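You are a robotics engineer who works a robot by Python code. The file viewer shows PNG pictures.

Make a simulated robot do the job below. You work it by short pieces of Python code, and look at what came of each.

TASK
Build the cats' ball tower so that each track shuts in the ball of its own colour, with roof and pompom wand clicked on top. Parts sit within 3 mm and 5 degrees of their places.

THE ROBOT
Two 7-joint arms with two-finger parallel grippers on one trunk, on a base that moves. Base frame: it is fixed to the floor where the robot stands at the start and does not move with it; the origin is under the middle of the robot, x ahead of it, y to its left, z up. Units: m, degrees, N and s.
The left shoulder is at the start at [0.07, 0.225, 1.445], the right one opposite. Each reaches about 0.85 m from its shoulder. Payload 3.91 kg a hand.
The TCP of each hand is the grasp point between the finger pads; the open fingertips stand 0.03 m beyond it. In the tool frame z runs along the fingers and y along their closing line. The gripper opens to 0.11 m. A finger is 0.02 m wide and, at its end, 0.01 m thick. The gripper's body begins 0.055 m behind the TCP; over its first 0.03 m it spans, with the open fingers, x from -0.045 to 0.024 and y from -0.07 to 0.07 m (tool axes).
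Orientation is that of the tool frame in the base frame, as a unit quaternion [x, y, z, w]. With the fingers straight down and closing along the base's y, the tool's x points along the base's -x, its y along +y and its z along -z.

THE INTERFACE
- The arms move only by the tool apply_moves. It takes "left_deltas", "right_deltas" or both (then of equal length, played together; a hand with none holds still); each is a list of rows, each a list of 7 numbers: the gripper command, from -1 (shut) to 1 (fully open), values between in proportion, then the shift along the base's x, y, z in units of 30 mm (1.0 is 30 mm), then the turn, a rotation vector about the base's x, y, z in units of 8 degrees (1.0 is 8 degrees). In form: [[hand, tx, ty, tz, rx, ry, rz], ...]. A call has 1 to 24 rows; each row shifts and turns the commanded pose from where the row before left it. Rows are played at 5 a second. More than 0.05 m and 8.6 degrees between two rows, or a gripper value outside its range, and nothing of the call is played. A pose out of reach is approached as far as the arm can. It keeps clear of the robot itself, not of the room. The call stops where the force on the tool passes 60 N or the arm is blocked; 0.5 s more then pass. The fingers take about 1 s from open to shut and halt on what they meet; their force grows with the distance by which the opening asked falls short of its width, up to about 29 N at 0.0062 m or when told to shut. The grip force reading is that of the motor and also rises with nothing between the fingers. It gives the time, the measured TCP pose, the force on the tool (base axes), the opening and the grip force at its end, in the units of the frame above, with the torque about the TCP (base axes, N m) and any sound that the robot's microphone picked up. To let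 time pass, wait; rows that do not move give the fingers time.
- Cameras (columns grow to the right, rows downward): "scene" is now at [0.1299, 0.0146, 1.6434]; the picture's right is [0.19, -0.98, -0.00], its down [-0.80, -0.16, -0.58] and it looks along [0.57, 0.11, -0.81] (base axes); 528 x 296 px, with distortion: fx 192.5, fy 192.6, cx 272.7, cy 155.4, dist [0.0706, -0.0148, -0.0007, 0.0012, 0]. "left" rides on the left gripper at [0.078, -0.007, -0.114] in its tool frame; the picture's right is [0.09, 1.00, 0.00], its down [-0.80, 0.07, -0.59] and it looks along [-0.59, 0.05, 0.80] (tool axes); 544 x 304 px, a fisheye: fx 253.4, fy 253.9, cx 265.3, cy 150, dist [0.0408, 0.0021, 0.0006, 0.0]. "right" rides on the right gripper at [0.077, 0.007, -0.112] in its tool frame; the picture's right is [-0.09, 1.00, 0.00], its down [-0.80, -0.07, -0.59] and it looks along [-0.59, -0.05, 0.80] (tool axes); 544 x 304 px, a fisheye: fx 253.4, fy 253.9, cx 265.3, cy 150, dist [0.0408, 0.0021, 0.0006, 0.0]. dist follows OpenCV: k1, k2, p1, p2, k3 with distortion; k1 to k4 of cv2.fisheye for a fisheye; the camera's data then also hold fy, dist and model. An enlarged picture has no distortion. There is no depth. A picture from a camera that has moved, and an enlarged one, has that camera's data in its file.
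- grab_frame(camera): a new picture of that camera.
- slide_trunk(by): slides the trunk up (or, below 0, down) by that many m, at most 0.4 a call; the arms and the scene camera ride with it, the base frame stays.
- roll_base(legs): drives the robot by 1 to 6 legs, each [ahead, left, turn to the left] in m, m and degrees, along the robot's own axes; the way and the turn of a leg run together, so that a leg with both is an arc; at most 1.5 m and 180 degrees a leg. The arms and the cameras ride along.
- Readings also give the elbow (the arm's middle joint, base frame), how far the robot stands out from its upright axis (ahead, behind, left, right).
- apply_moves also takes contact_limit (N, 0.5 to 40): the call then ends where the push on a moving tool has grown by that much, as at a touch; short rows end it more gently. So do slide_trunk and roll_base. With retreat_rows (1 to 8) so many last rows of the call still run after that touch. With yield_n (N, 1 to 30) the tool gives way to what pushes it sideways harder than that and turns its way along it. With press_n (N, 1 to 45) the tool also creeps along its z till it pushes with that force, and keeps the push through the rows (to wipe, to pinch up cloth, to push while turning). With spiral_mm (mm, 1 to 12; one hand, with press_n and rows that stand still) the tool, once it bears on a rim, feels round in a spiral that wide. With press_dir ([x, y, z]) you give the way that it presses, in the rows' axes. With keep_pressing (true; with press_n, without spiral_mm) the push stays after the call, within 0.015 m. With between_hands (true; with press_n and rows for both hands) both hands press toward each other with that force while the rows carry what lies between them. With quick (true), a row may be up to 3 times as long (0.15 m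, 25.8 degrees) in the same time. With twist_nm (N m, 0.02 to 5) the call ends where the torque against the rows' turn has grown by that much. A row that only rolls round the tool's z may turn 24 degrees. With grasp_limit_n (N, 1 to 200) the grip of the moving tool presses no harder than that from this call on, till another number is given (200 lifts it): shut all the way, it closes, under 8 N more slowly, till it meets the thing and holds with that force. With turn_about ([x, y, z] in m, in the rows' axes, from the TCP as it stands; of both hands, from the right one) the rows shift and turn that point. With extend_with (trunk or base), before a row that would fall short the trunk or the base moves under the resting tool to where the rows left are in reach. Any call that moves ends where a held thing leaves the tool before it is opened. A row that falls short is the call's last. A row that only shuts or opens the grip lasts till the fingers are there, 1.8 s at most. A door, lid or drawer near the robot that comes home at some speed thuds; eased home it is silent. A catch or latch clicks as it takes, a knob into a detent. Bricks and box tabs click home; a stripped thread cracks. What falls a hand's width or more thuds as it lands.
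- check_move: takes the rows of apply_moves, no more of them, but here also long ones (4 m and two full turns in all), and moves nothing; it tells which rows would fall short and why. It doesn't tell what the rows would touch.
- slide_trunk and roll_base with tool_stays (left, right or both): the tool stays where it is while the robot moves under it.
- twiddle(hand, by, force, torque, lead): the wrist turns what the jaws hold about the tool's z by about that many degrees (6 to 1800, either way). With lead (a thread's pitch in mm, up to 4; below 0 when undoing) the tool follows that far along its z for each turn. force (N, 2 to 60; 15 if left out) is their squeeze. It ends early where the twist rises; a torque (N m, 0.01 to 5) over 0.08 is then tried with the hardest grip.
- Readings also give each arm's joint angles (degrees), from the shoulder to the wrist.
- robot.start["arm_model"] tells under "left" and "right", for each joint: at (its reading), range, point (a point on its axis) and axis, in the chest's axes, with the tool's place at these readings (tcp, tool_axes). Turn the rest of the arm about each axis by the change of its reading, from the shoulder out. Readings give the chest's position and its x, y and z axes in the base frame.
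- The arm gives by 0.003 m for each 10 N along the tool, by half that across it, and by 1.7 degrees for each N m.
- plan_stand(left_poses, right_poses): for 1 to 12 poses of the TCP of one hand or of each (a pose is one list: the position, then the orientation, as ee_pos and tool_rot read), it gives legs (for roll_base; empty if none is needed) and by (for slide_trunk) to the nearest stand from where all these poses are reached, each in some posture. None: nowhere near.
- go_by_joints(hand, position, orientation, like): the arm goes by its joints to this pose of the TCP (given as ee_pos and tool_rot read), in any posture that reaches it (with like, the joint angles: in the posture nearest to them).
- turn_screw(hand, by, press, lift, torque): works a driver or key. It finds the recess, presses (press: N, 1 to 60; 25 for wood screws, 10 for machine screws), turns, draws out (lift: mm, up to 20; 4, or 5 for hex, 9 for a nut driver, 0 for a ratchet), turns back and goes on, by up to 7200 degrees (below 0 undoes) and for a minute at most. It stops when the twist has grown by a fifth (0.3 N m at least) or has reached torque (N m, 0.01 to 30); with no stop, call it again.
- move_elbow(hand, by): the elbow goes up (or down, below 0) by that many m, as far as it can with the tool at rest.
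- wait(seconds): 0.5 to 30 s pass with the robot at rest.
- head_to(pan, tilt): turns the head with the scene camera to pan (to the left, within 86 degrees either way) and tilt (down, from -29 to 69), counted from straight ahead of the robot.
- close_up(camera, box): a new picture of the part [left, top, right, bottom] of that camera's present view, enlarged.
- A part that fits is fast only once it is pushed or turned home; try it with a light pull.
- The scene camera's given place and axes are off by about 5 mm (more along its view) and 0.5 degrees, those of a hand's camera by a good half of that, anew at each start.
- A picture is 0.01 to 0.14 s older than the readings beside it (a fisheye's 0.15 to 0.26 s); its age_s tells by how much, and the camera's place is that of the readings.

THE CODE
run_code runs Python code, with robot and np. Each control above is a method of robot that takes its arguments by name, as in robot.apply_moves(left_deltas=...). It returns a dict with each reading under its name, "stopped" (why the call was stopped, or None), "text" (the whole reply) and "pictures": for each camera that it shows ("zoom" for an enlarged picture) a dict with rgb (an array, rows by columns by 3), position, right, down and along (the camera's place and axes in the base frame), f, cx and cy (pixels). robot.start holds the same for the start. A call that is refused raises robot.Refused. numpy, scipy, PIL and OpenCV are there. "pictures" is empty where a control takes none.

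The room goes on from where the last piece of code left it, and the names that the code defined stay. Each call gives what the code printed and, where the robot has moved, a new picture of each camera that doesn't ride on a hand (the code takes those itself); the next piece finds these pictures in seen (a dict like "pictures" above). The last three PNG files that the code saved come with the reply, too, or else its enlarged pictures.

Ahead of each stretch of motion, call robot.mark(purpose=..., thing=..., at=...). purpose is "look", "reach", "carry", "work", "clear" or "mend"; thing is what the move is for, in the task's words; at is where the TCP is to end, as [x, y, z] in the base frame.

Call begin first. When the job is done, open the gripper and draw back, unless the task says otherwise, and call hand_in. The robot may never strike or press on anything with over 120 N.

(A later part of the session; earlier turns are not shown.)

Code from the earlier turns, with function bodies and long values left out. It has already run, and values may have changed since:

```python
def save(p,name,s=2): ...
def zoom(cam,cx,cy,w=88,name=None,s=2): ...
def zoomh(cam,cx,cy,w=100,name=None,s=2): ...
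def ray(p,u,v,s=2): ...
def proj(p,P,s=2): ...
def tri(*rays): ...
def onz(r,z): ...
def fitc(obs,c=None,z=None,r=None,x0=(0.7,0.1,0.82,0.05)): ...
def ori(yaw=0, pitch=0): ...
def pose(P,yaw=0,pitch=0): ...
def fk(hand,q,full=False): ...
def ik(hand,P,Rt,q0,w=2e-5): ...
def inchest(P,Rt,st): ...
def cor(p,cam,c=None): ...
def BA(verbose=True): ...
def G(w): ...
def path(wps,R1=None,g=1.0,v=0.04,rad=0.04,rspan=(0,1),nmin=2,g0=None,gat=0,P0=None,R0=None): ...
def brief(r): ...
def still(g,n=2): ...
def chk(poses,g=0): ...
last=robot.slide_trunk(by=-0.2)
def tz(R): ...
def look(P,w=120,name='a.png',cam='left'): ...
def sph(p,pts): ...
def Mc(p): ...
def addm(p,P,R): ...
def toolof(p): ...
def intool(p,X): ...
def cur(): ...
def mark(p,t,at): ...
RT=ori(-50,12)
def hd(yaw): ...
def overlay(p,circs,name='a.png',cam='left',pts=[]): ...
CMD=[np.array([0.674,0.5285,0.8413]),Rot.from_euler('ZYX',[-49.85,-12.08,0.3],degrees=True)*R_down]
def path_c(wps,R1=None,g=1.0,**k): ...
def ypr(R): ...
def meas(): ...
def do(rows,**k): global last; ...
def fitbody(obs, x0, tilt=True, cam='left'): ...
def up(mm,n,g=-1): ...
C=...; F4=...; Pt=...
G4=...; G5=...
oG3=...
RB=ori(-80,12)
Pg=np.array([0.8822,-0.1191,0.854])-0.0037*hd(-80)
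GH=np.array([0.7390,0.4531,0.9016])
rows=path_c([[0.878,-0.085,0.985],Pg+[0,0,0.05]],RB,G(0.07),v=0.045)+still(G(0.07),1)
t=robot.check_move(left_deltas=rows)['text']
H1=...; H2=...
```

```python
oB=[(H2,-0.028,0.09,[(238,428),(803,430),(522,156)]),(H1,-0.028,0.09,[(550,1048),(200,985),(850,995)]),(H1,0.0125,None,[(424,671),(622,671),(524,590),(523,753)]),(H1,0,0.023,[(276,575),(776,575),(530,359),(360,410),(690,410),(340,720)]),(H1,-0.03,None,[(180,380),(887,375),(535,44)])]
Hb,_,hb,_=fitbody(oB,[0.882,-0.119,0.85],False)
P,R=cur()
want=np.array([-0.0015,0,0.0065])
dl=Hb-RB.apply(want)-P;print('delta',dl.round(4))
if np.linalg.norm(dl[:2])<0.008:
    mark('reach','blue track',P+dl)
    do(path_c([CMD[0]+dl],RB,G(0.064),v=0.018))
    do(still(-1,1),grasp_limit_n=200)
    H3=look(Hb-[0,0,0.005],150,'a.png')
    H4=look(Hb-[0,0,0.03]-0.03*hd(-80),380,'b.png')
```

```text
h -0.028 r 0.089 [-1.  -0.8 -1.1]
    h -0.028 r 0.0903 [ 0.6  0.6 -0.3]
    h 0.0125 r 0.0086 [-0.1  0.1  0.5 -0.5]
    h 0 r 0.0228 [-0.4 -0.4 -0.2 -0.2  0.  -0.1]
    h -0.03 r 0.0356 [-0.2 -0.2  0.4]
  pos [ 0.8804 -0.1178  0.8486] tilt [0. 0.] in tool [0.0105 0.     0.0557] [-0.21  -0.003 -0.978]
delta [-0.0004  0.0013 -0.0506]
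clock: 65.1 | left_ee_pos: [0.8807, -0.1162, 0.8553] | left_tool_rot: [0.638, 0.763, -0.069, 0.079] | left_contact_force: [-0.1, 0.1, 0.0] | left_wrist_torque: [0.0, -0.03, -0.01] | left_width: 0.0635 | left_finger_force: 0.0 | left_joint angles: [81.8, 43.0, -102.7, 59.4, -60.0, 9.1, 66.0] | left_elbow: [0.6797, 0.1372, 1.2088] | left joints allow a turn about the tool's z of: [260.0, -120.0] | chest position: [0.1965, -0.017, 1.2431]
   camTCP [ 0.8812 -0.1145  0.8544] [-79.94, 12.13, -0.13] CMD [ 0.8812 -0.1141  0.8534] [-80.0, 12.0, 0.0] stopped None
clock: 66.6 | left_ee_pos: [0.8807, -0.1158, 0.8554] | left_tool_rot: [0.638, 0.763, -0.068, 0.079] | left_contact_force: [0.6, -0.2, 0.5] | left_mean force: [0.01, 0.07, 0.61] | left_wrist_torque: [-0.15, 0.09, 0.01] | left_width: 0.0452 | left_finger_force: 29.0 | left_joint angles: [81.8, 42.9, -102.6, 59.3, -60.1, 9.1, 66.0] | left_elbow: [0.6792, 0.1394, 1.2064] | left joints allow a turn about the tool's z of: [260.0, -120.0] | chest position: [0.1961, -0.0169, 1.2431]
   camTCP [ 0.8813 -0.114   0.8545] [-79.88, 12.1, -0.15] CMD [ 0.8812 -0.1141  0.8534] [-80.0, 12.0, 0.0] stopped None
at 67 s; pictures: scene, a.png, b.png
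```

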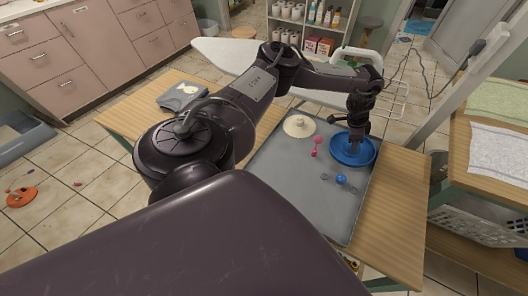

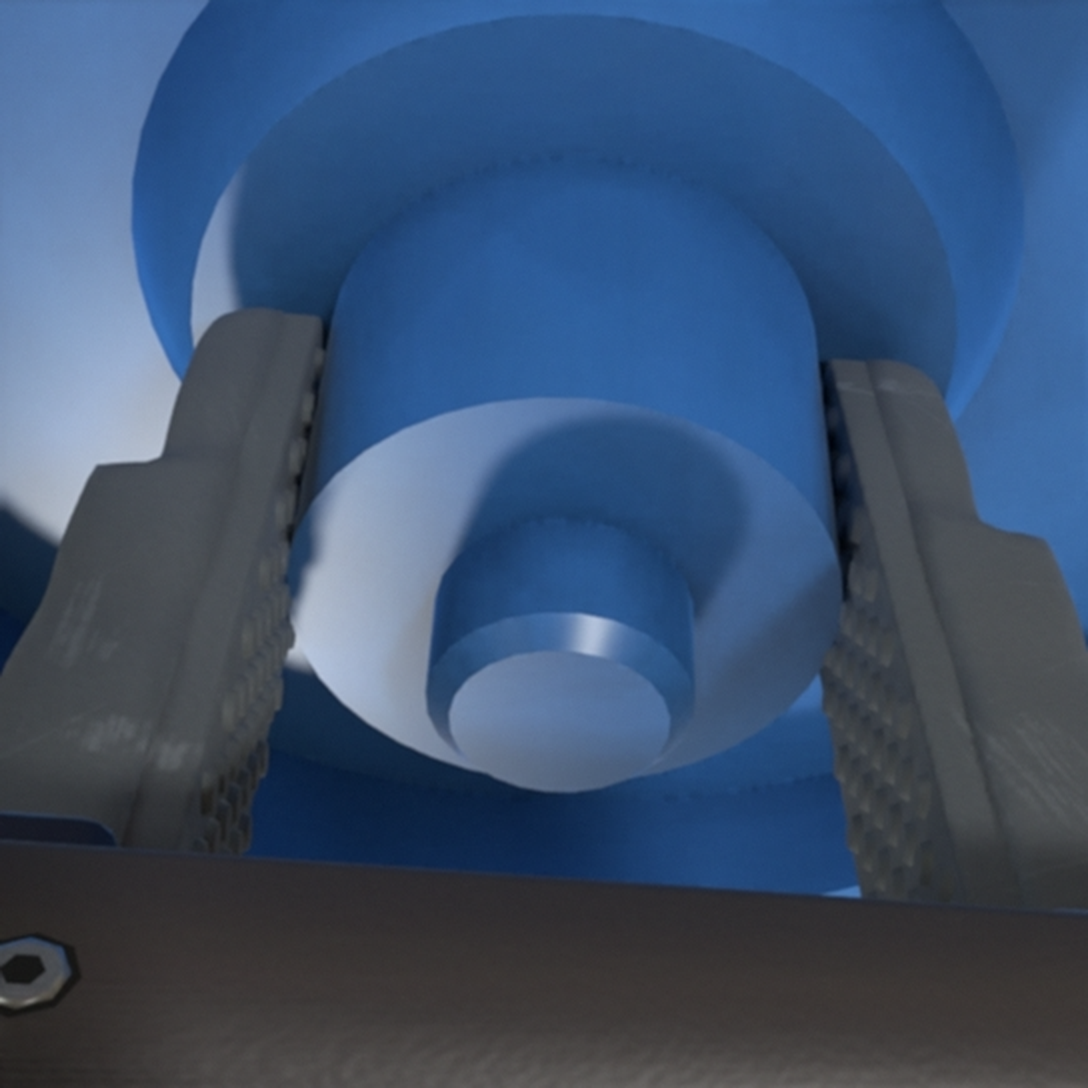

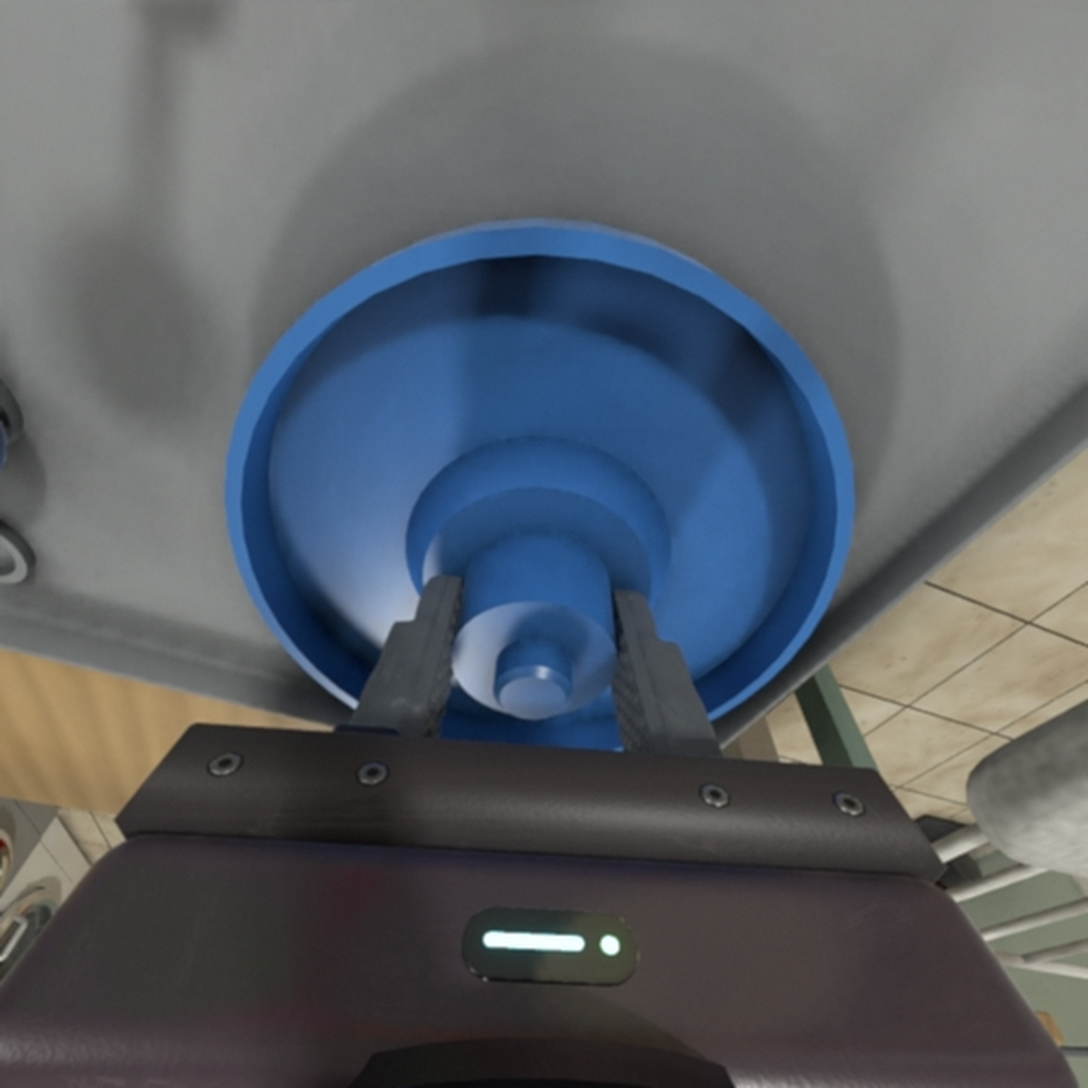

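```python
oB2=[(H4,-0.028,0.09,[(224,492),(855,492),(535,223),(300,670),(780,672)]),(H3,0.0125,0.0086,[(448,722),(670,722),(559,652),(559,792)]),(H3,0,0.023,[(550,397),(370,447),(750,451),(350,709),(780,718)]),(H3,-0.03,0.0356,[(191,305),(958,325),(575,14)])]
_,_,hb,ab=fitbody(oB2,[0.881,-0.118,0.85])
Pt=GH+[0,0,0.048]-RT.apply(hb);print('seat',Pt)
mark('carry','blue track',Pt)
rows=path_c([CMD[0]+[0,0,0.152],Pt+[0,0,0.05],Pt+[0,0,0.026]],RT,-1,v=0.042,rad=0.04,rspan=(0.25,0.85))+still(-1,1)
t=robot.check_move(left_deltas=rows[:24])['text'];print(len(rows),t)
if 'every row' in t:
    do(rows)
    P,R=cur();H=P+R.apply(hb)
    I1=look(H-[0,0,0.005],150,'a.png')
    I2=look(H-[0,0,0.03]-0.04*hd(-50),400,'b.png')
    I3=look(GH+[0,0,0.01],100,'c.png','scene')
```

```text
h -0.028 r 0.0904 [-0.4 -0.3 -0.7  2.2  1.2]
    h 0.0125 r 0.0085 [ 0.1 -0.   0.2 -0.4]
    h 0 r 0.0228 [-0.4 -0.3 -0.5 -0.1  0.1]
    h -0.03 r 0.0357 [-0.2 -0.   0.7]
  pos [ 0.8819 -0.1167  0.8513] tilt [0.09 0.23] in tool [-0.002   0.0001  0.0037] [-0.206 -0.    -0.979]
seat [0.73711396 0.45513636 0.95278966]
21 every row is in reach
clock: 71.9 | left_ee_pos: [0.7384, 0.454, 0.9791] | left_tool_rot: [0.419, 0.902, -0.046, 0.095] | left_contact_force: [0.6, 0.9, 0.3] | left_wrist_torque: [-0.01, -0.03, -0.01] | left_width: 0.0452 | left_finger_force: 29.4 | left_joint angles: [62.2, 124.5, -86.7, 83.8, -62.9, 26.6, 42.9] | left_elbow: [0.4279, 0.4122, 1.3185] | left joints allow a turn about the tool's z of: [300.0, -140.0] | chest position: [0.1939, -0.0132, 1.2438]
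   camTCP [0.7376 0.4536 0.9785] [-49.84, 12.05, -0.28] CMD [0.7371 0.4551 0.9788] [-50.0, 12.0, 0.0] stopped None
at 72 s; pictures: scene, a.png, b.png, c.png
```

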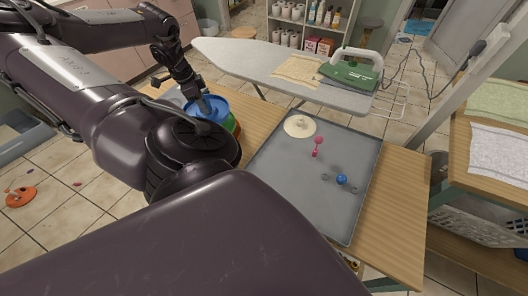

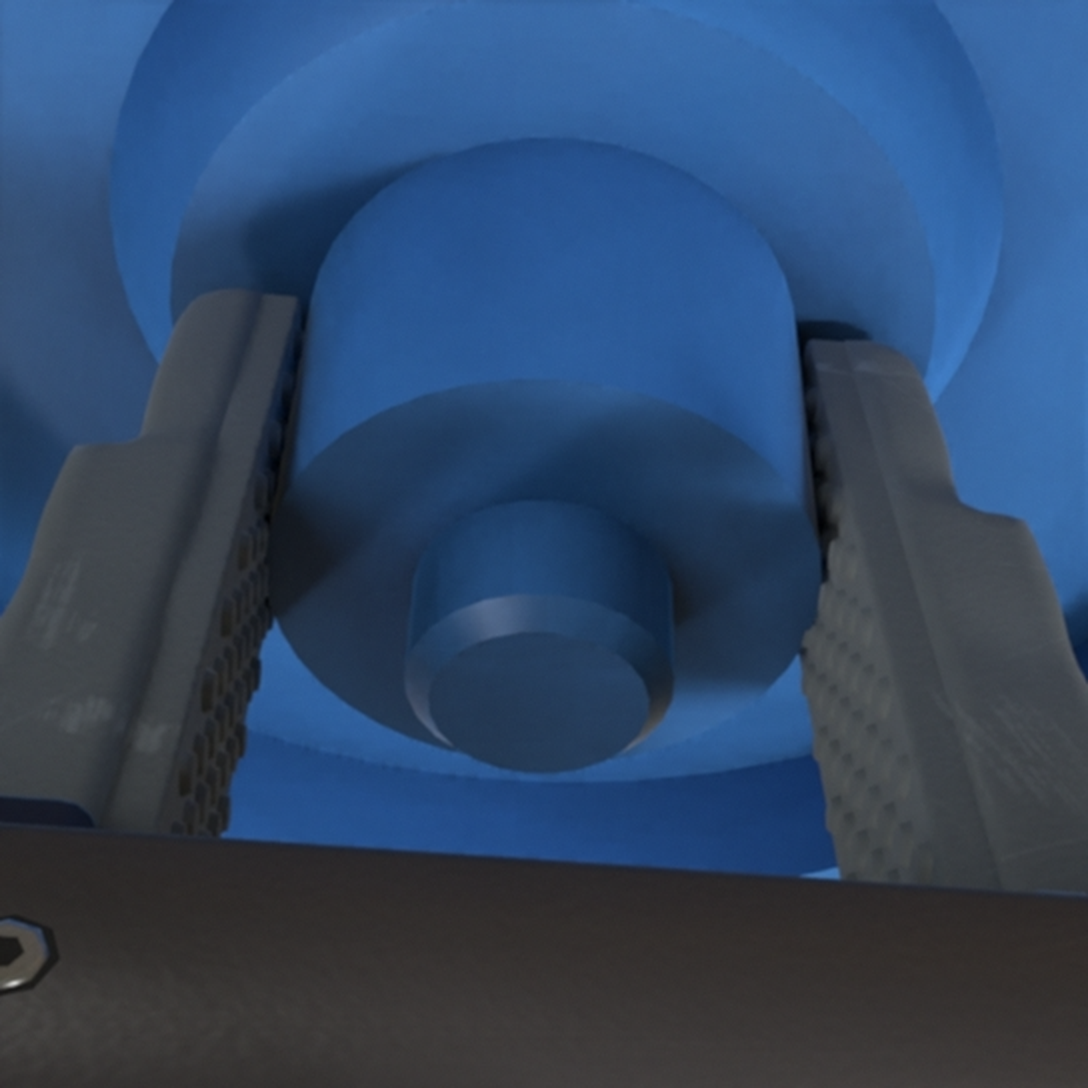

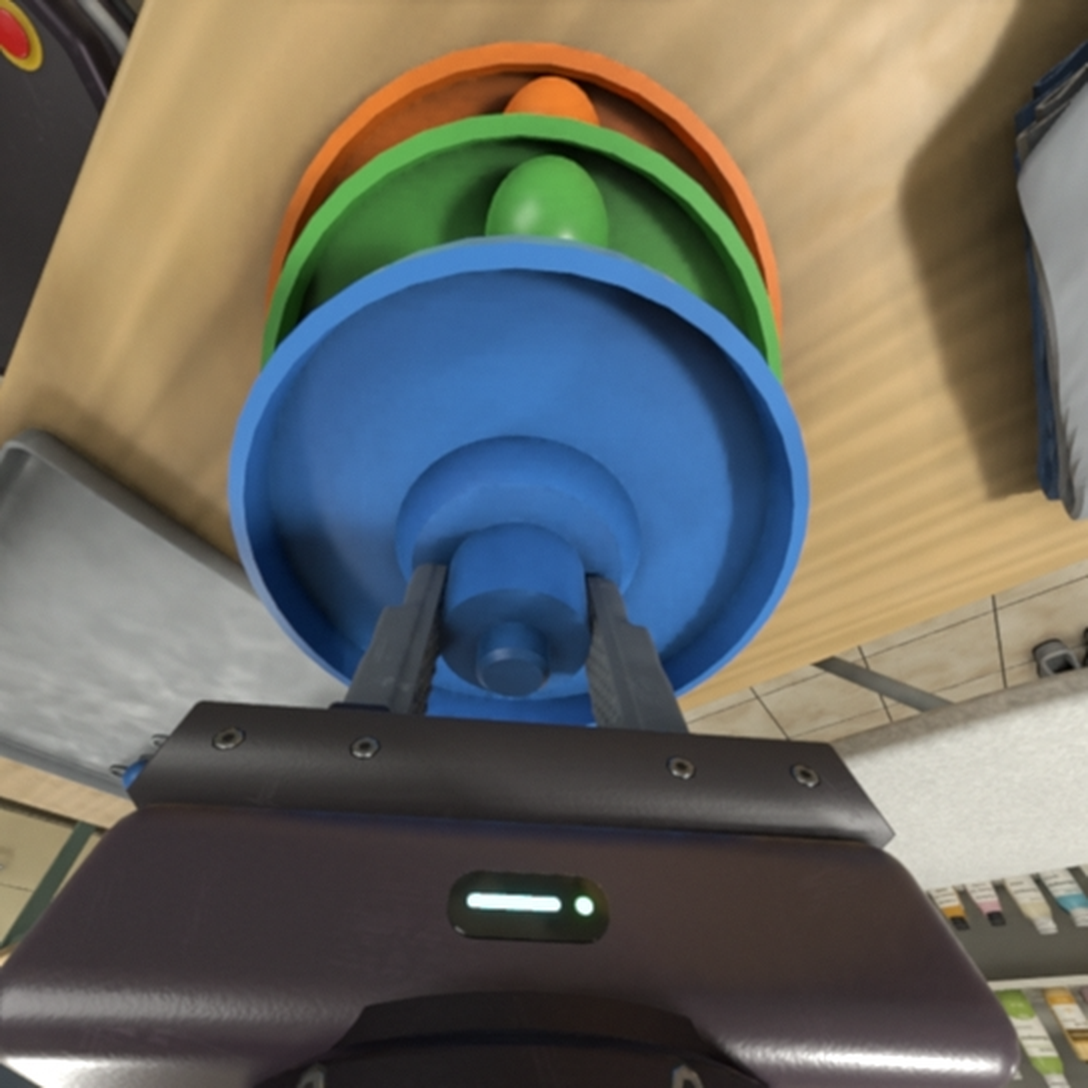

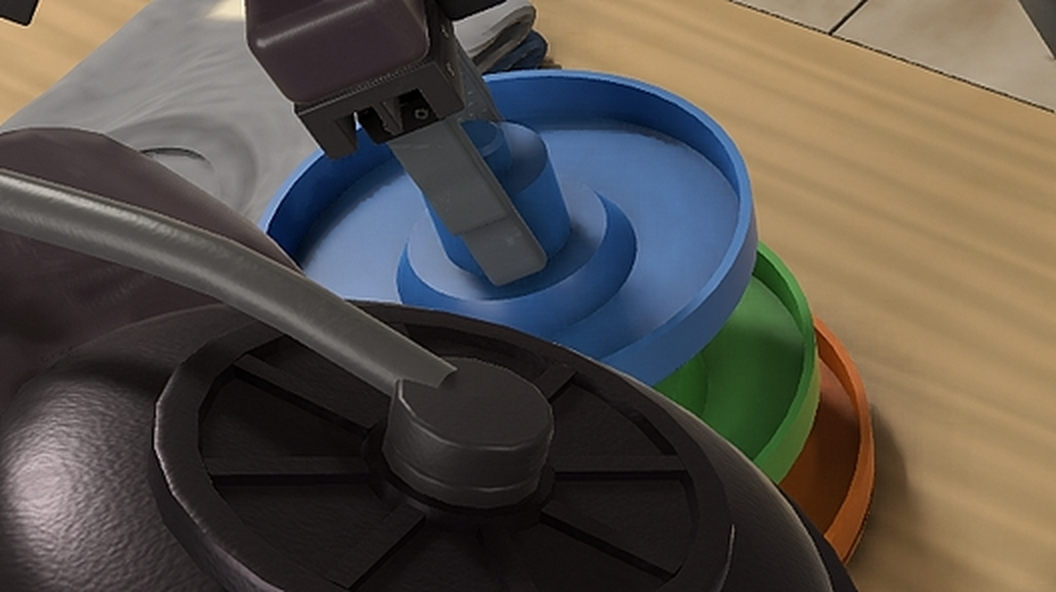

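```python
gr=fitc([(cor(I2,'left'),[(520,113),(261,365),(780,370),(380,156),(660,152),(300,238),(740,232)])],z=0.8737,r=0.1045,x0=(0.738,0.452,0.874,0.105))
print('green rim',gr,'blue axis',H.round(4),'socket',(H-0.048*R.apply(ab)).round(4))
e=(gr[0]+GH[:2])/2-(H-0.048*R.apply(ab))[:2];print('err',e.round(4))
if np.linalg.norm(e)<0.003:
    mark('carry','blue track',Pt)
    rows=[[-1,0.4*e[0]/0.03,0.4*e[1]/0.03,-0.004/0.03,0,0,0]]*2+up(-20,10)
    do(rows,contact_limit=4)
    P,R=cur();H=P+R.apply(hb);print(H)
    I4=look(H-[0,0,0.03]-0.04*hd(-50),400,'b.png')
```

```text
green rim (array([0.7373, 0.4519]), 0.8737, 0.1045, 0.0006) blue axis [0.7395 0.4515 0.9753] socket [0.7394 0.4513 0.9273]
err [-0.0012  0.0012]
clock: 75.0 | left_ee_pos: [0.7363, 0.4545, 0.9551] | left_tool_rot: [0.418, 0.902, -0.045, 0.094] | left_contact_force: [0.4, 0.9, 1.4] | left_wrist_torque: [-0.01, -0.01, 0.0] | left_width: 0.0452 | left_finger_force: 28.9 | left_joint angles: [63.5, 123.3, -91.1, 83.2, -59.5, 25.9, 43.3] | left_elbow: [0.4353, 0.4129, 1.3097] | left joints allow a turn about the tool's z of: [300.0, -140.0] | chest position: [0.1935, -0.0131, 1.2438] | stopped in row 12 (left hand): the force on the tool changed by as much as was asked; the commanded pose now lies on the row's line, as far along as the tool got
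   camTCP [0.7372 0.4568 0.954 ] [-49.81, 12.05, -0.24] CMD [0.7367 0.4556 0.9545] [-49.81, 12.05, -0.24] stopped stopped in row 12 (left hand): the force on the tool changed by as much as was asked; the commanded pose now lies on the row's line, as far along as the tool got
[0.73906247 0.45472233 0.95077715]
at 75 s; pictures: scene, b.png
```

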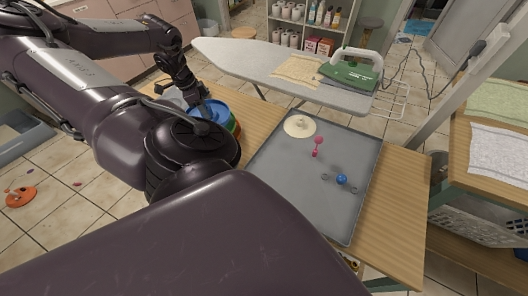

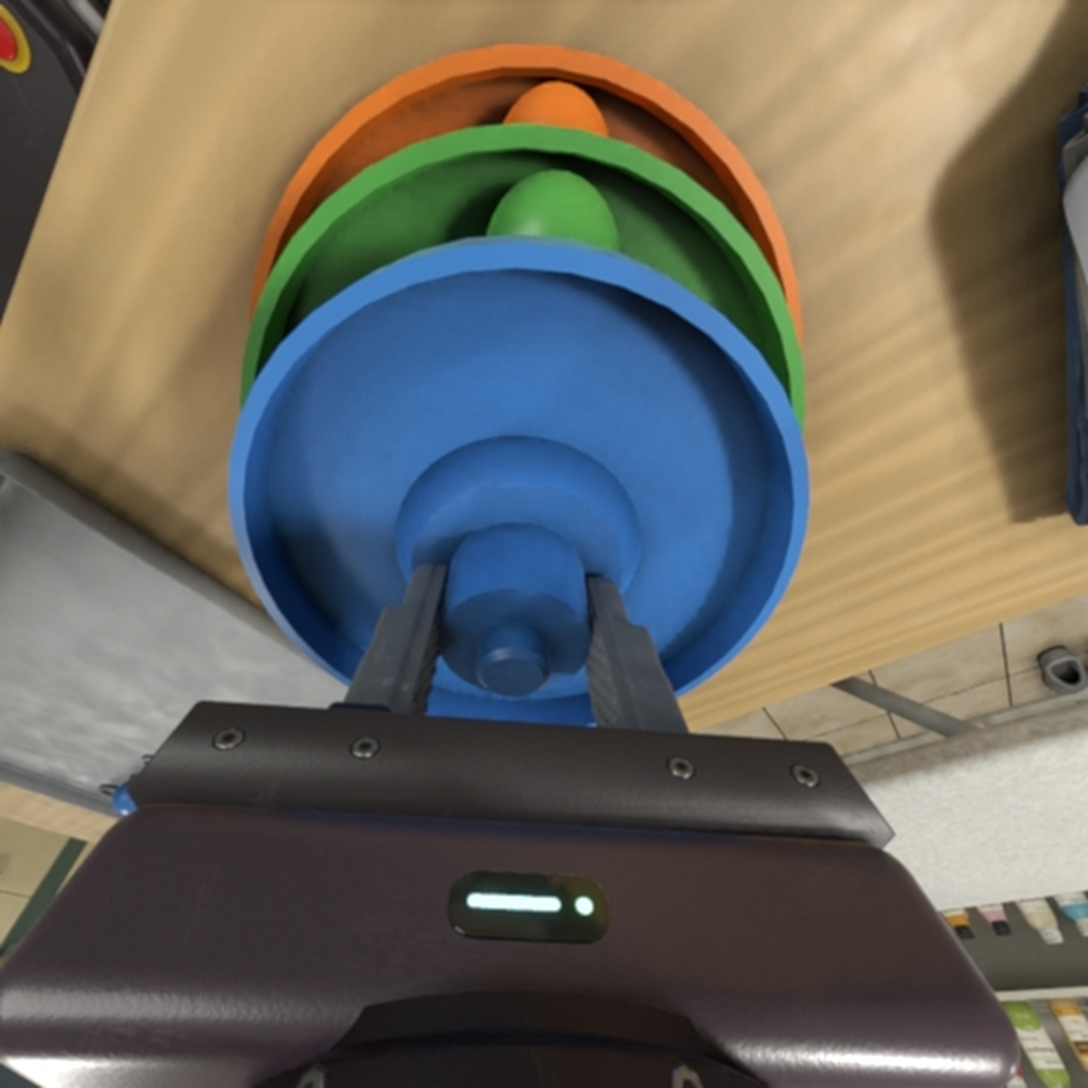

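```python
mark('work','blue track',Pt)
do(up(-12,8),contact_limit=25)
P,R=cur();H=P+R.apply(hb);print(H)
```

```text
clock: 76.9 | left_ee_pos: [0.7343, 0.4557, 0.9545] | left_tool_rot: [0.419, 0.902, -0.044, 0.096] | left_contact_force: [0.1, 2.7, 22.9] | left_wrist_torque: [0.01, 0.23, -0.05] | left_width: 0.0452 | left_finger_force: 28.8 | left_joint angles: [63.6, 122.8, -91.8, 82.4, -58.7, 26.2, 43.1] | left_elbow: [0.4367, 0.4166, 1.31] | left joints allow a turn about the tool's z of: [290.0, -140.0] | chest position: [0.1919, -0.0147, 1.2445] | heard: snap
   camTCP [0.7364 0.4564 0.9546] [-49.78, 12.25, 0.07] CMD [0.7367 0.4556 0.9425] [-49.81, 12.05, -0.24] stopped None
[0.73829817 0.45440216 0.95137934]
at 77 s; pictures: scene
```

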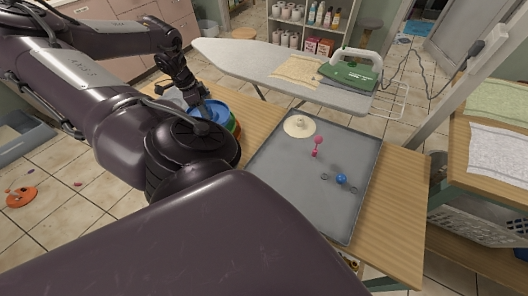

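```python
mark('work','blue track',CMD[0]+[0,0,0.015])
do(up(11,3)+up(4,3)+still(-1,3))
I5=look(H-[0,0,0.03]-0.04*hd(-50),400,'b.png')
```

```text
clock: 78.8 | left_ee_pos: [0.7366, 0.4555, 0.9547] | left_tool_rot: [0.417, 0.903, -0.045, 0.095] | left_contact_force: [0.0, -0.5, -8.1] | left_mean force: [-0.03, 0.02, -7.71] | left_wrist_torque: [0.01, 0.01, -0.01] | left_width: 0.0452 | left_finger_force: 28.6 | left_joint angles: [63.5, 123.6, -91.0, 83.8, -59.2, 25.7, 43.8] | left_elbow: [0.4303, 0.4128, 1.3113] | left joints allow a turn about the tool's z of: [300.0, -140.0] | chest position: [0.1956, -0.0126, 1.2445]
   camTCP [0.7384 0.4552 0.954 ] [-49.66, 12.14, -0.07] CMD [0.7367 0.4556 0.9575] [-49.81, 12.05, -0.24] stopped None
at 79 s; pictures: scene, b.png
```

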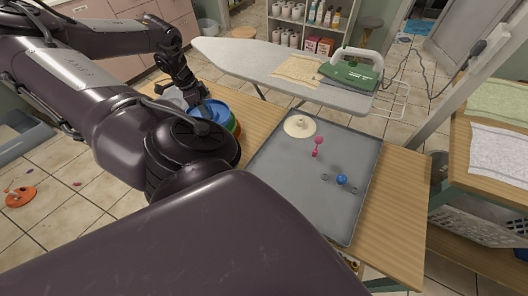

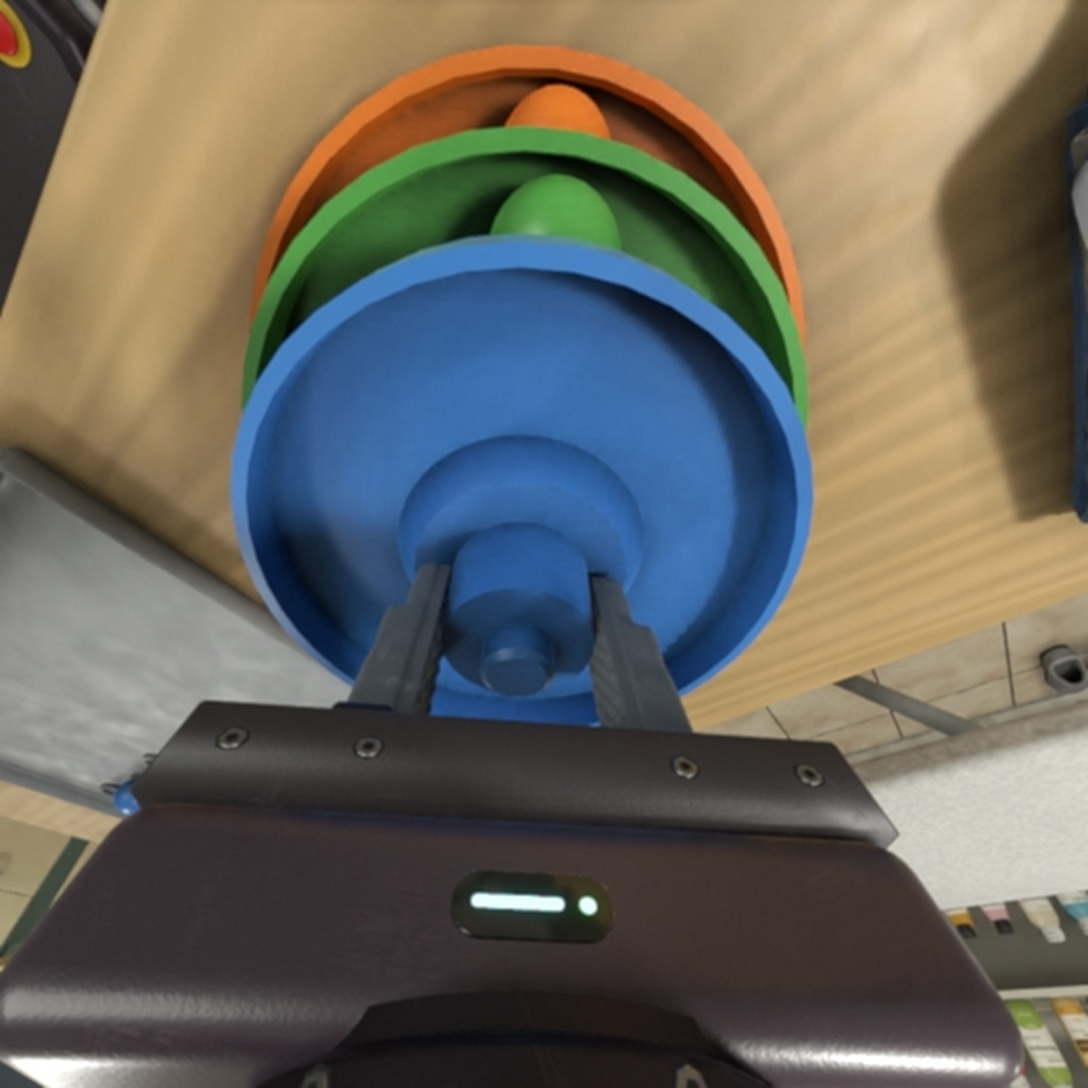

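```python
mark('work','blue track',CMD[0]-[0,0,0.0045])
do(up(-4.5,3))
Rbb=ori(-90,12)
Bb=np.array([0.7171,-0.1085,0.8205]);Pb=Bb-0.018*tz(Rbb);Ph=Pb-0.045*tz(Rbb)
mark('clear','blue track',CMD[0]+[0,0,0.06])
do(still(G(0.062),1))
mark('reach','blue ball',Pb)
rows=path_c([CMD[0]+[0,0,0.07],[0.72,0.3,1.01],[0.705,-0.06,0.96],Ph],Rbb,G(0.062),v=0.045,rad=0.03,rspan=(0.2,0.8))+still(G(0.062),1)
t=robot.check_move(left_deltas=rows)['text'];print(len(rows),t)
if 'every row' in t:
    do(rows)
    J1=look(Bb,220,'a.png')
    print(proj(cor(J1,'left'),Bb))
```

```text
clock: 79.6 | left_ee_pos: [0.7353, 0.4546, 0.954] | left_tool_rot: [0.417, 0.903, -0.045, 0.096] | left_contact_force: [-2.1, -1.7, 0.8] | left_wrist_torque: [-0.06, -0.05, -0.03] | left_width: 0.0452 | left_finger_force: 28.7 | left_joint angles: [63.7, 123.6, -91.5, 83.8, -58.8, 25.7, 43.8] | left_elbow: [0.4276, 0.4159, 1.3097] | left joints allow a turn about the tool's z of: [290.0, -140.0] | chest position: [0.1939, -0.0134, 1.2432]
   camTCP [0.7366 0.4548 0.9532] [-49.57, 12.2, -0.01] CMD [0.7367 0.4556 0.953 ] [-49.81, 12.05, -0.24] stopped None
clock: 80.6 | left_ee_pos: [0.7355, 0.4539, 0.9524] | left_tool_rot: [0.417, 0.903, -0.045, 0.095] | left_contact_force: [0.3, 0.0, -0.5] | left_mean force: [-0.46, -0.21, 0.24] | left_wrist_torque: [0.02, 0.0, -0.03] | left_width: 0.0621 | left_finger_force: 0.1 | left_joint angles: [63.7, 123.5, -91.6, 83.8, -58.7, 25.6, 43.8] | left_elbow: [0.4301, 0.4129, 1.3092] | left joints allow a turn about the tool's z of: [290.0, -140.0] | chest position: [0.1942, -0.0134, 1.2431]
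   camTCP [0.7365 0.4549 0.9522] [-49.8, 12.22, -0.02] CMD [0.7367 0.4556 0.953 ] [-49.81, 12.05, -0.24] stopped None
18 every row is in reach
clock: 84.8 | left_ee_pos: [0.7175, -0.0965, 0.883] | left_tool_rot: [0.7, 0.706, -0.075, 0.075] | left_contact_force: [-0.2, 0.9, 0.3] | left_wrist_torque: [-0.01, 0.0, -0.02] | left_width: 0.0621 | left_finger_force: 0.0 | left_joint angles: [63.8, 61.0, -76.1, 103.5, -71.6, -11.5, 74.9] | left_elbow: [0.6546, 0.24, 1.1793] | left joints allow a turn about the tool's z of: [250.0, -100.0] | chest position: [0.1952, -0.0162, 1.244]
   camTCP [ 0.7182 -0.0947  0.8823] [-89.45, 12.06, 0.11] CMD [ 0.7171 -0.0954  0.8821] [-90.0, 12.0, 0.0] stopped None
[[546.61944741 573.53704332]]
at 85 s; pictures: scene, a.png
```

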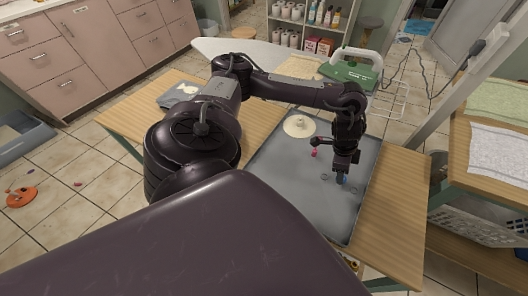

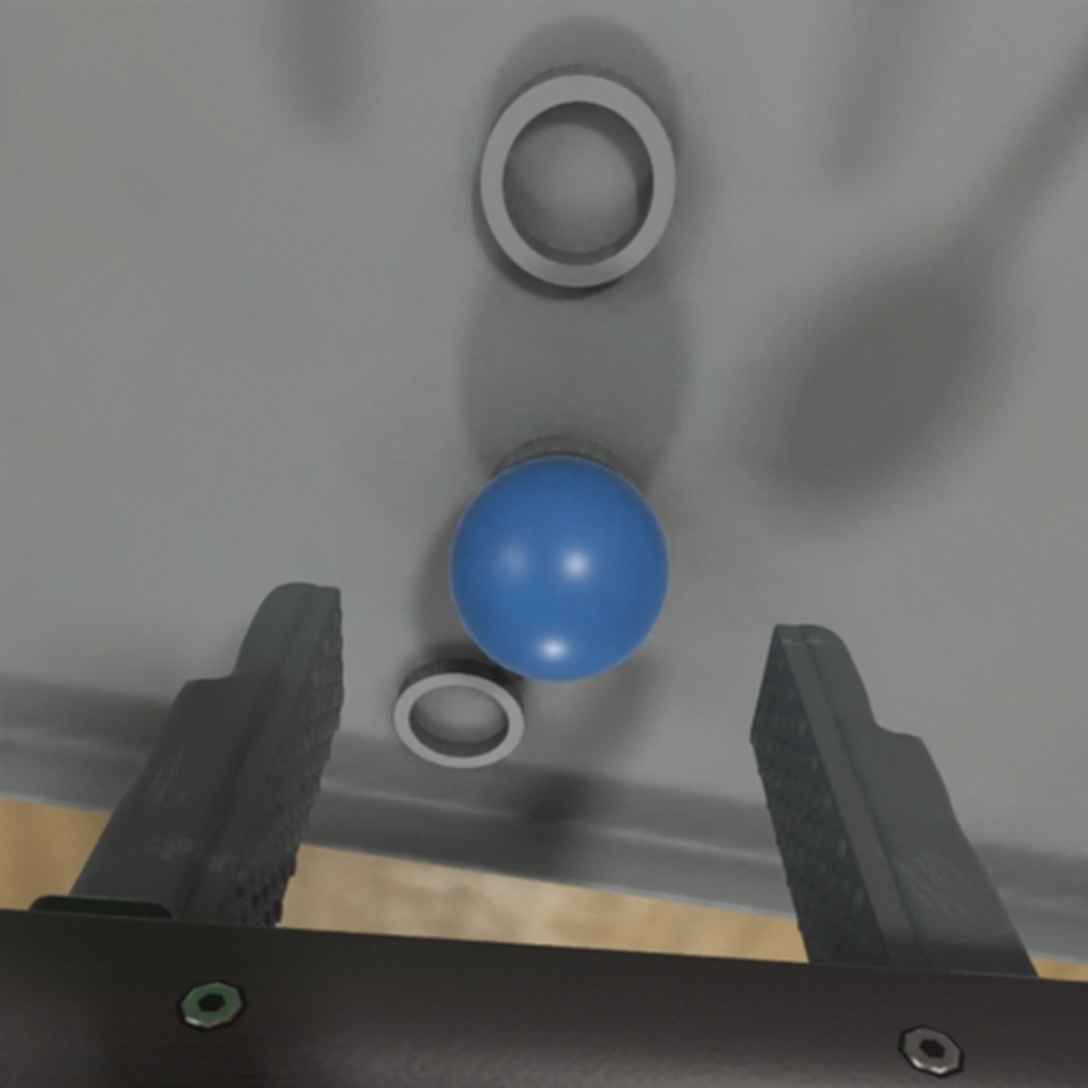

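```python
uv,d=sph(J1,[(450,570),(669,569),(560,457),(559,682)]);o,dd=ray(cor(J1,'left'),*uv);Bm=o+d*dd;print('bball',Bm.round(4))
Pb=(Bb+Bm)/2-0.018*tz(Rbb)
mark('reach','blue ball',Pb)
do(path_c([Pb],Rbb,G(0.056),v=0.016))
do(still(-1,1),grasp_limit_n=15)
J3=look(Bb,220,'c.png')
if 0.034<last['left_width']<0.039:
    C=np.array([0.7382,0.4528,0])
    Pt=C-0.064*hd(-50)+[0,0,0.9035+0.019]-RT.apply([0,0,0.018]);Ph=Pt+[0,0,0.03];print(Pt)
    rows=path_c([CMD[0]+[-0.005,0,0.13],[0.68,0.2,1.015],Pt+[0,-0.01,0.085],Ph],RT,-1,v=0.045,rspan=(0.3,0.85))+still(-1,1)
    t=robot.check_move(left_deltas=rows[:24])['text'];print(len(rows),t)
    if 'every row' in t:
        mark('carry','blue ball',Pt)
        do(rows)
        J4=look(C+[-0.03,0.04,0.915],300,'a.png')
```

```text
bball [ 0.7193 -0.1085  0.8198]
clock: 86.0 | left_ee_pos: [0.7178, -0.1048, 0.8364] | left_tool_rot: [0.703, 0.703, -0.075, 0.074] | left_contact_force: [-0.2, 0.5, -0.5] | left_wrist_torque: [-0.03, -0.03, 0.01] | left_width: 0.056 | left_finger_force: 0.0 | left_joint angles: [59.7, 57.4, -78.2, 97.8, -65.7, -14.0, 70.4] | left_elbow: [0.6499, 0.2251, 1.1586] | left joints allow a turn about the tool's z of: [250.0, -100.0] | chest position: [0.1953, -0.0164, 1.2441]
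   camTCP [ 0.7187 -0.1036  0.8359] [-89.91, 12.1, -0.05] CMD [ 0.7182 -0.1047  0.8377] [-90.0, 12.0, 0.0] stopped None
clock: 87.7 | left_ee_pos: [0.7174, -0.1049, 0.8364] | left_tool_rot: [0.704, 0.703, -0.072, 0.076] | left_contact_force: [-0.1, 0.1, -0.2] | left_mean force: [0.09, 0.03, 0.24] | left_wrist_torque: [0.06, -0.02, 0.02] | left_width: 0.0366 | left_finger_force: 14.4 | left_joint angles: [59.6, 57.5, -78.2, 98.2, -65.6, -14.5, 70.5] | left_elbow: [0.6499, 0.2251, 1.1586] | left joints allow a turn about the tool's z of: [250.0, -100.0] | chest position: [0.1952, -0.0162, 1.2441]
   camTCP [ 0.7178 -0.1029  0.8357] [-90.03, 12.05, 0.38] CMD [ 0.7182 -0.1047  0.8377] [-90.0, 12.0, 0.0] stopped None
[0.69465602 0.5046937  0.94010666]
21 every row is in reach
clock: 92.8 | left_ee_pos: [0.6923, 0.5024, 0.9706] | left_tool_rot: [0.419, 0.902, -0.04, 0.096] | left_contact_force: [-1.5, 0.3, -0.5] | left_wrist_torque: [0.02, -0.01, 0.02] | left_width: 0.0366 | left_finger_force: 14.4 | left_joint angles: [61.6, 129.7, -93.5, 82.1, -58.3, 30.5, 36.9] | left_elbow: [0.4053, 0.4144, 1.3247] | left joints allow a turn about the tool's z of: [290.0, -150.0] | chest position: [0.1938, -0.0135, 1.2424]
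   camTCP [0.6933 0.504  0.9699] [-49.87, 11.84, 0.44] CMD [0.6947 0.5047 0.9701] [-50.0, 12.0, 0.0] stopped None
at 93 s; pictures: scene, c.png, a.png
```

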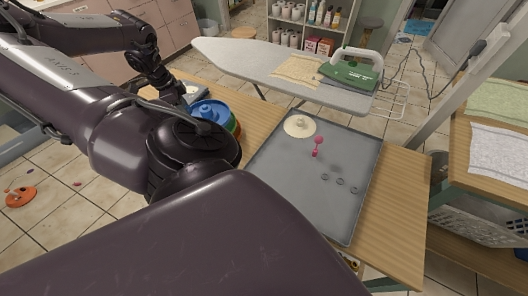

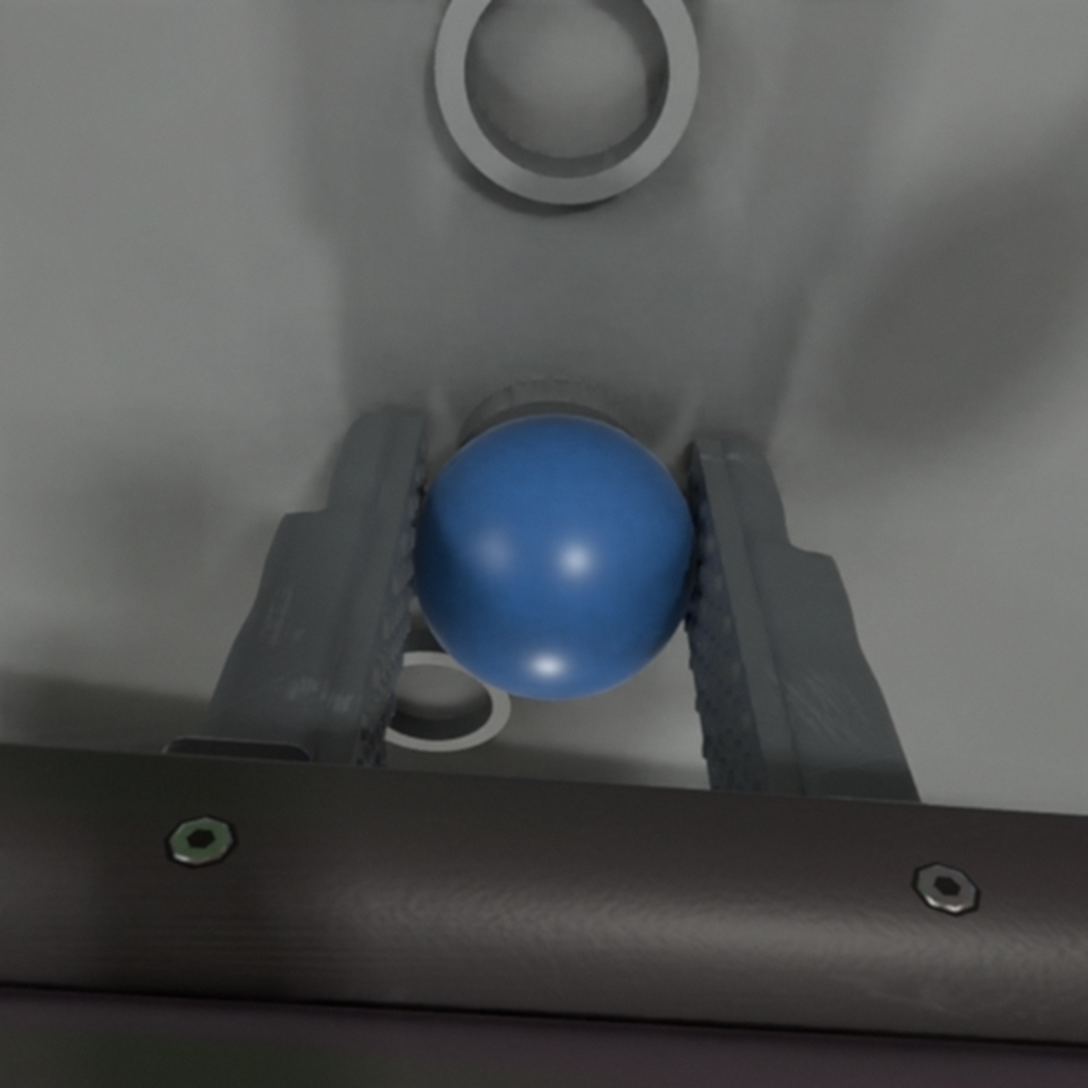

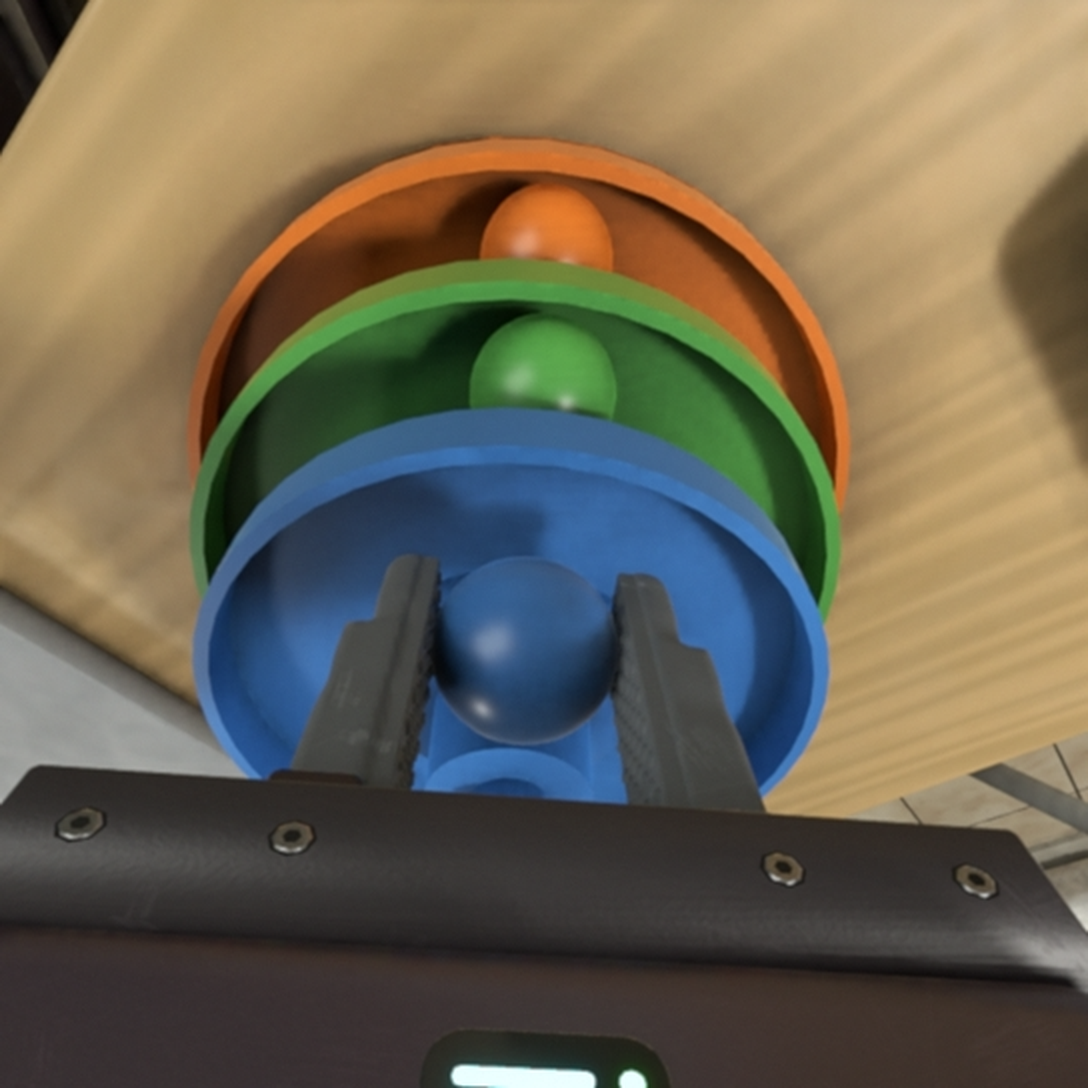

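```python
br=fitc([(cor(J4,'left'),[(192,660),(831,672),(505,446),(300,497),(720,495),(245,772),(770,808)])],r=0.09,x0=(0.738,0.452,0.922,0.09));print('blue rim',br)
uv,d=sph(J4,[(432,650),(621,650),(528,556),(526,744)]);o,dd=ray(cor(J4,'left'),*uv);Bm=o+d*dd;rr=np.linalg.norm(Bm[:2]-br[0]);print('ball',Bm.round(4),rr,intool(J4,Bm))
if abs(rr-0.0645)<0.004:
    Pt=Pt+(rr-0.0645)*hd(-50)-[0,0,0.002]
    mark('carry','blue ball',Pt)
    do(path_c([Pt+[0,0,0.006]],RT,-1,v=0.012)+up(-8,4),contact_limit=2.5)
    if abs(meas()[0][2]-Pt[2])<0.004:
        Pv=C+[0,0,1.005]-0.002*hd(-50)
        mark('clear','blue ball',Pv)
        do(still(G(0.047),1))
        do(path_c([CMD[0]+[0,0,0.07],Pv],RT,G(0.064),g0=G(0.047),gat=0.25,v=0.03,rad=0.03)+still(G(0.064),1))
        K4=look(C+[0,0,0.941],130,'a.png')
        K5=look(C+[-0.02,0.025,0.916],350,'c.png')
```

```text
blue rim (array([0.7386, 0.4545]), np.float64(0.925), 0.09, 0.0023)
ball [0.6968 0.5008 0.956 ] 0.06242240351485251 [-0.00173219  0.000511    0.01454494]
clock: 95.4 | left_ee_pos: [0.6927, 0.5052, 0.9391] | left_tool_rot: [0.419, 0.902, -0.041, 0.096] | left_contact_force: [1.0, 0.1, 0.1] | left_wrist_torque: [0.02, 0.02, 0.01] | left_width: 0.0366 | left_finger_force: 14.6 | left_joint angles: [64.1, 127.1, -99.2, 80.1, -54.3, 29.5, 37.2] | left_elbow: [0.4115, 0.4151, 1.3162] | left joints allow a turn about the tool's z of: [290.0, -150.0] | chest position: [0.194, -0.0134, 1.2424] | stopped in row 8 (left hand): the force on the tool changed by as much as was asked; the commanded pose now lies on the row's line, as far along as the tool got
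   camTCP [0.6926 0.5076 0.9373] [-49.76, 11.87, 0.27] CMD [0.6927 0.5064 0.9382] [-49.76, 11.87, 0.27] stopped stopped in row 8 (left hand): the force on the tool changed by as much as was asked; the commanded pose now lies on the row's line, as far along as the tool got
clock: 96.3 | left_ee_pos: [0.6922, 0.5054, 0.9391] | left_tool_rot: [0.419, 0.902, -0.041, 0.096] | left_contact_force: [-0.2, -0.4, 0.9] | left_mean force: [-0.15, 0.27, 0.27] | left_wrist_torque: [-0.01, 0.0, 0.02] | left_width: 0.0466 | left_finger_force: 0.2 | left_joint angles: [64.1, 127.1, -99.2, 80.1, -54.3, 29.6, 37.2] | left_elbow: [0.4115, 0.4151, 1.3162] | left joints allow a turn about the tool's z of: [290.0, -150.0] | chest position: [0.1938, -0.0134, 1.2424]
   camTCP [0.6921 0.5079 0.9373] [-49.76, 11.85, 0.22] CMD [0.6927 0.5064 0.9382] [-49.76, 11.87, 0.27] stopped None
clock: 98.2 | left_ee_pos: [0.7366, 0.453, 1.0034] | left_tool_rot: [0.42, 0.901, -0.045, 0.094] | left_contact_force: [-0.7, -0.2, -0.8] | left_wrist_torque: [-0.01, 0.02, -0.01] | left_width: 0.0639 | left_finger_force: 0.0 | left_joint angles: [57.0, 126.6, -81.9, 85.1, -63.4, 29.6, 43.6] | left_elbow: [0.4255, 0.4091, 1.3394] | left joints allow a turn about the tool's z of: [300.0, -130.0] | chest position: [0.194, -0.0136, 1.2424]
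   camTCP [0.7363 0.4542 1.0027] [-50.24, 12.09, -0.18] CMD [0.7369 0.4543 1.005 ] [-50.0, 12.0, 0.0] stopped None
at 98 s; pictures: scene, a.png, c.png
```

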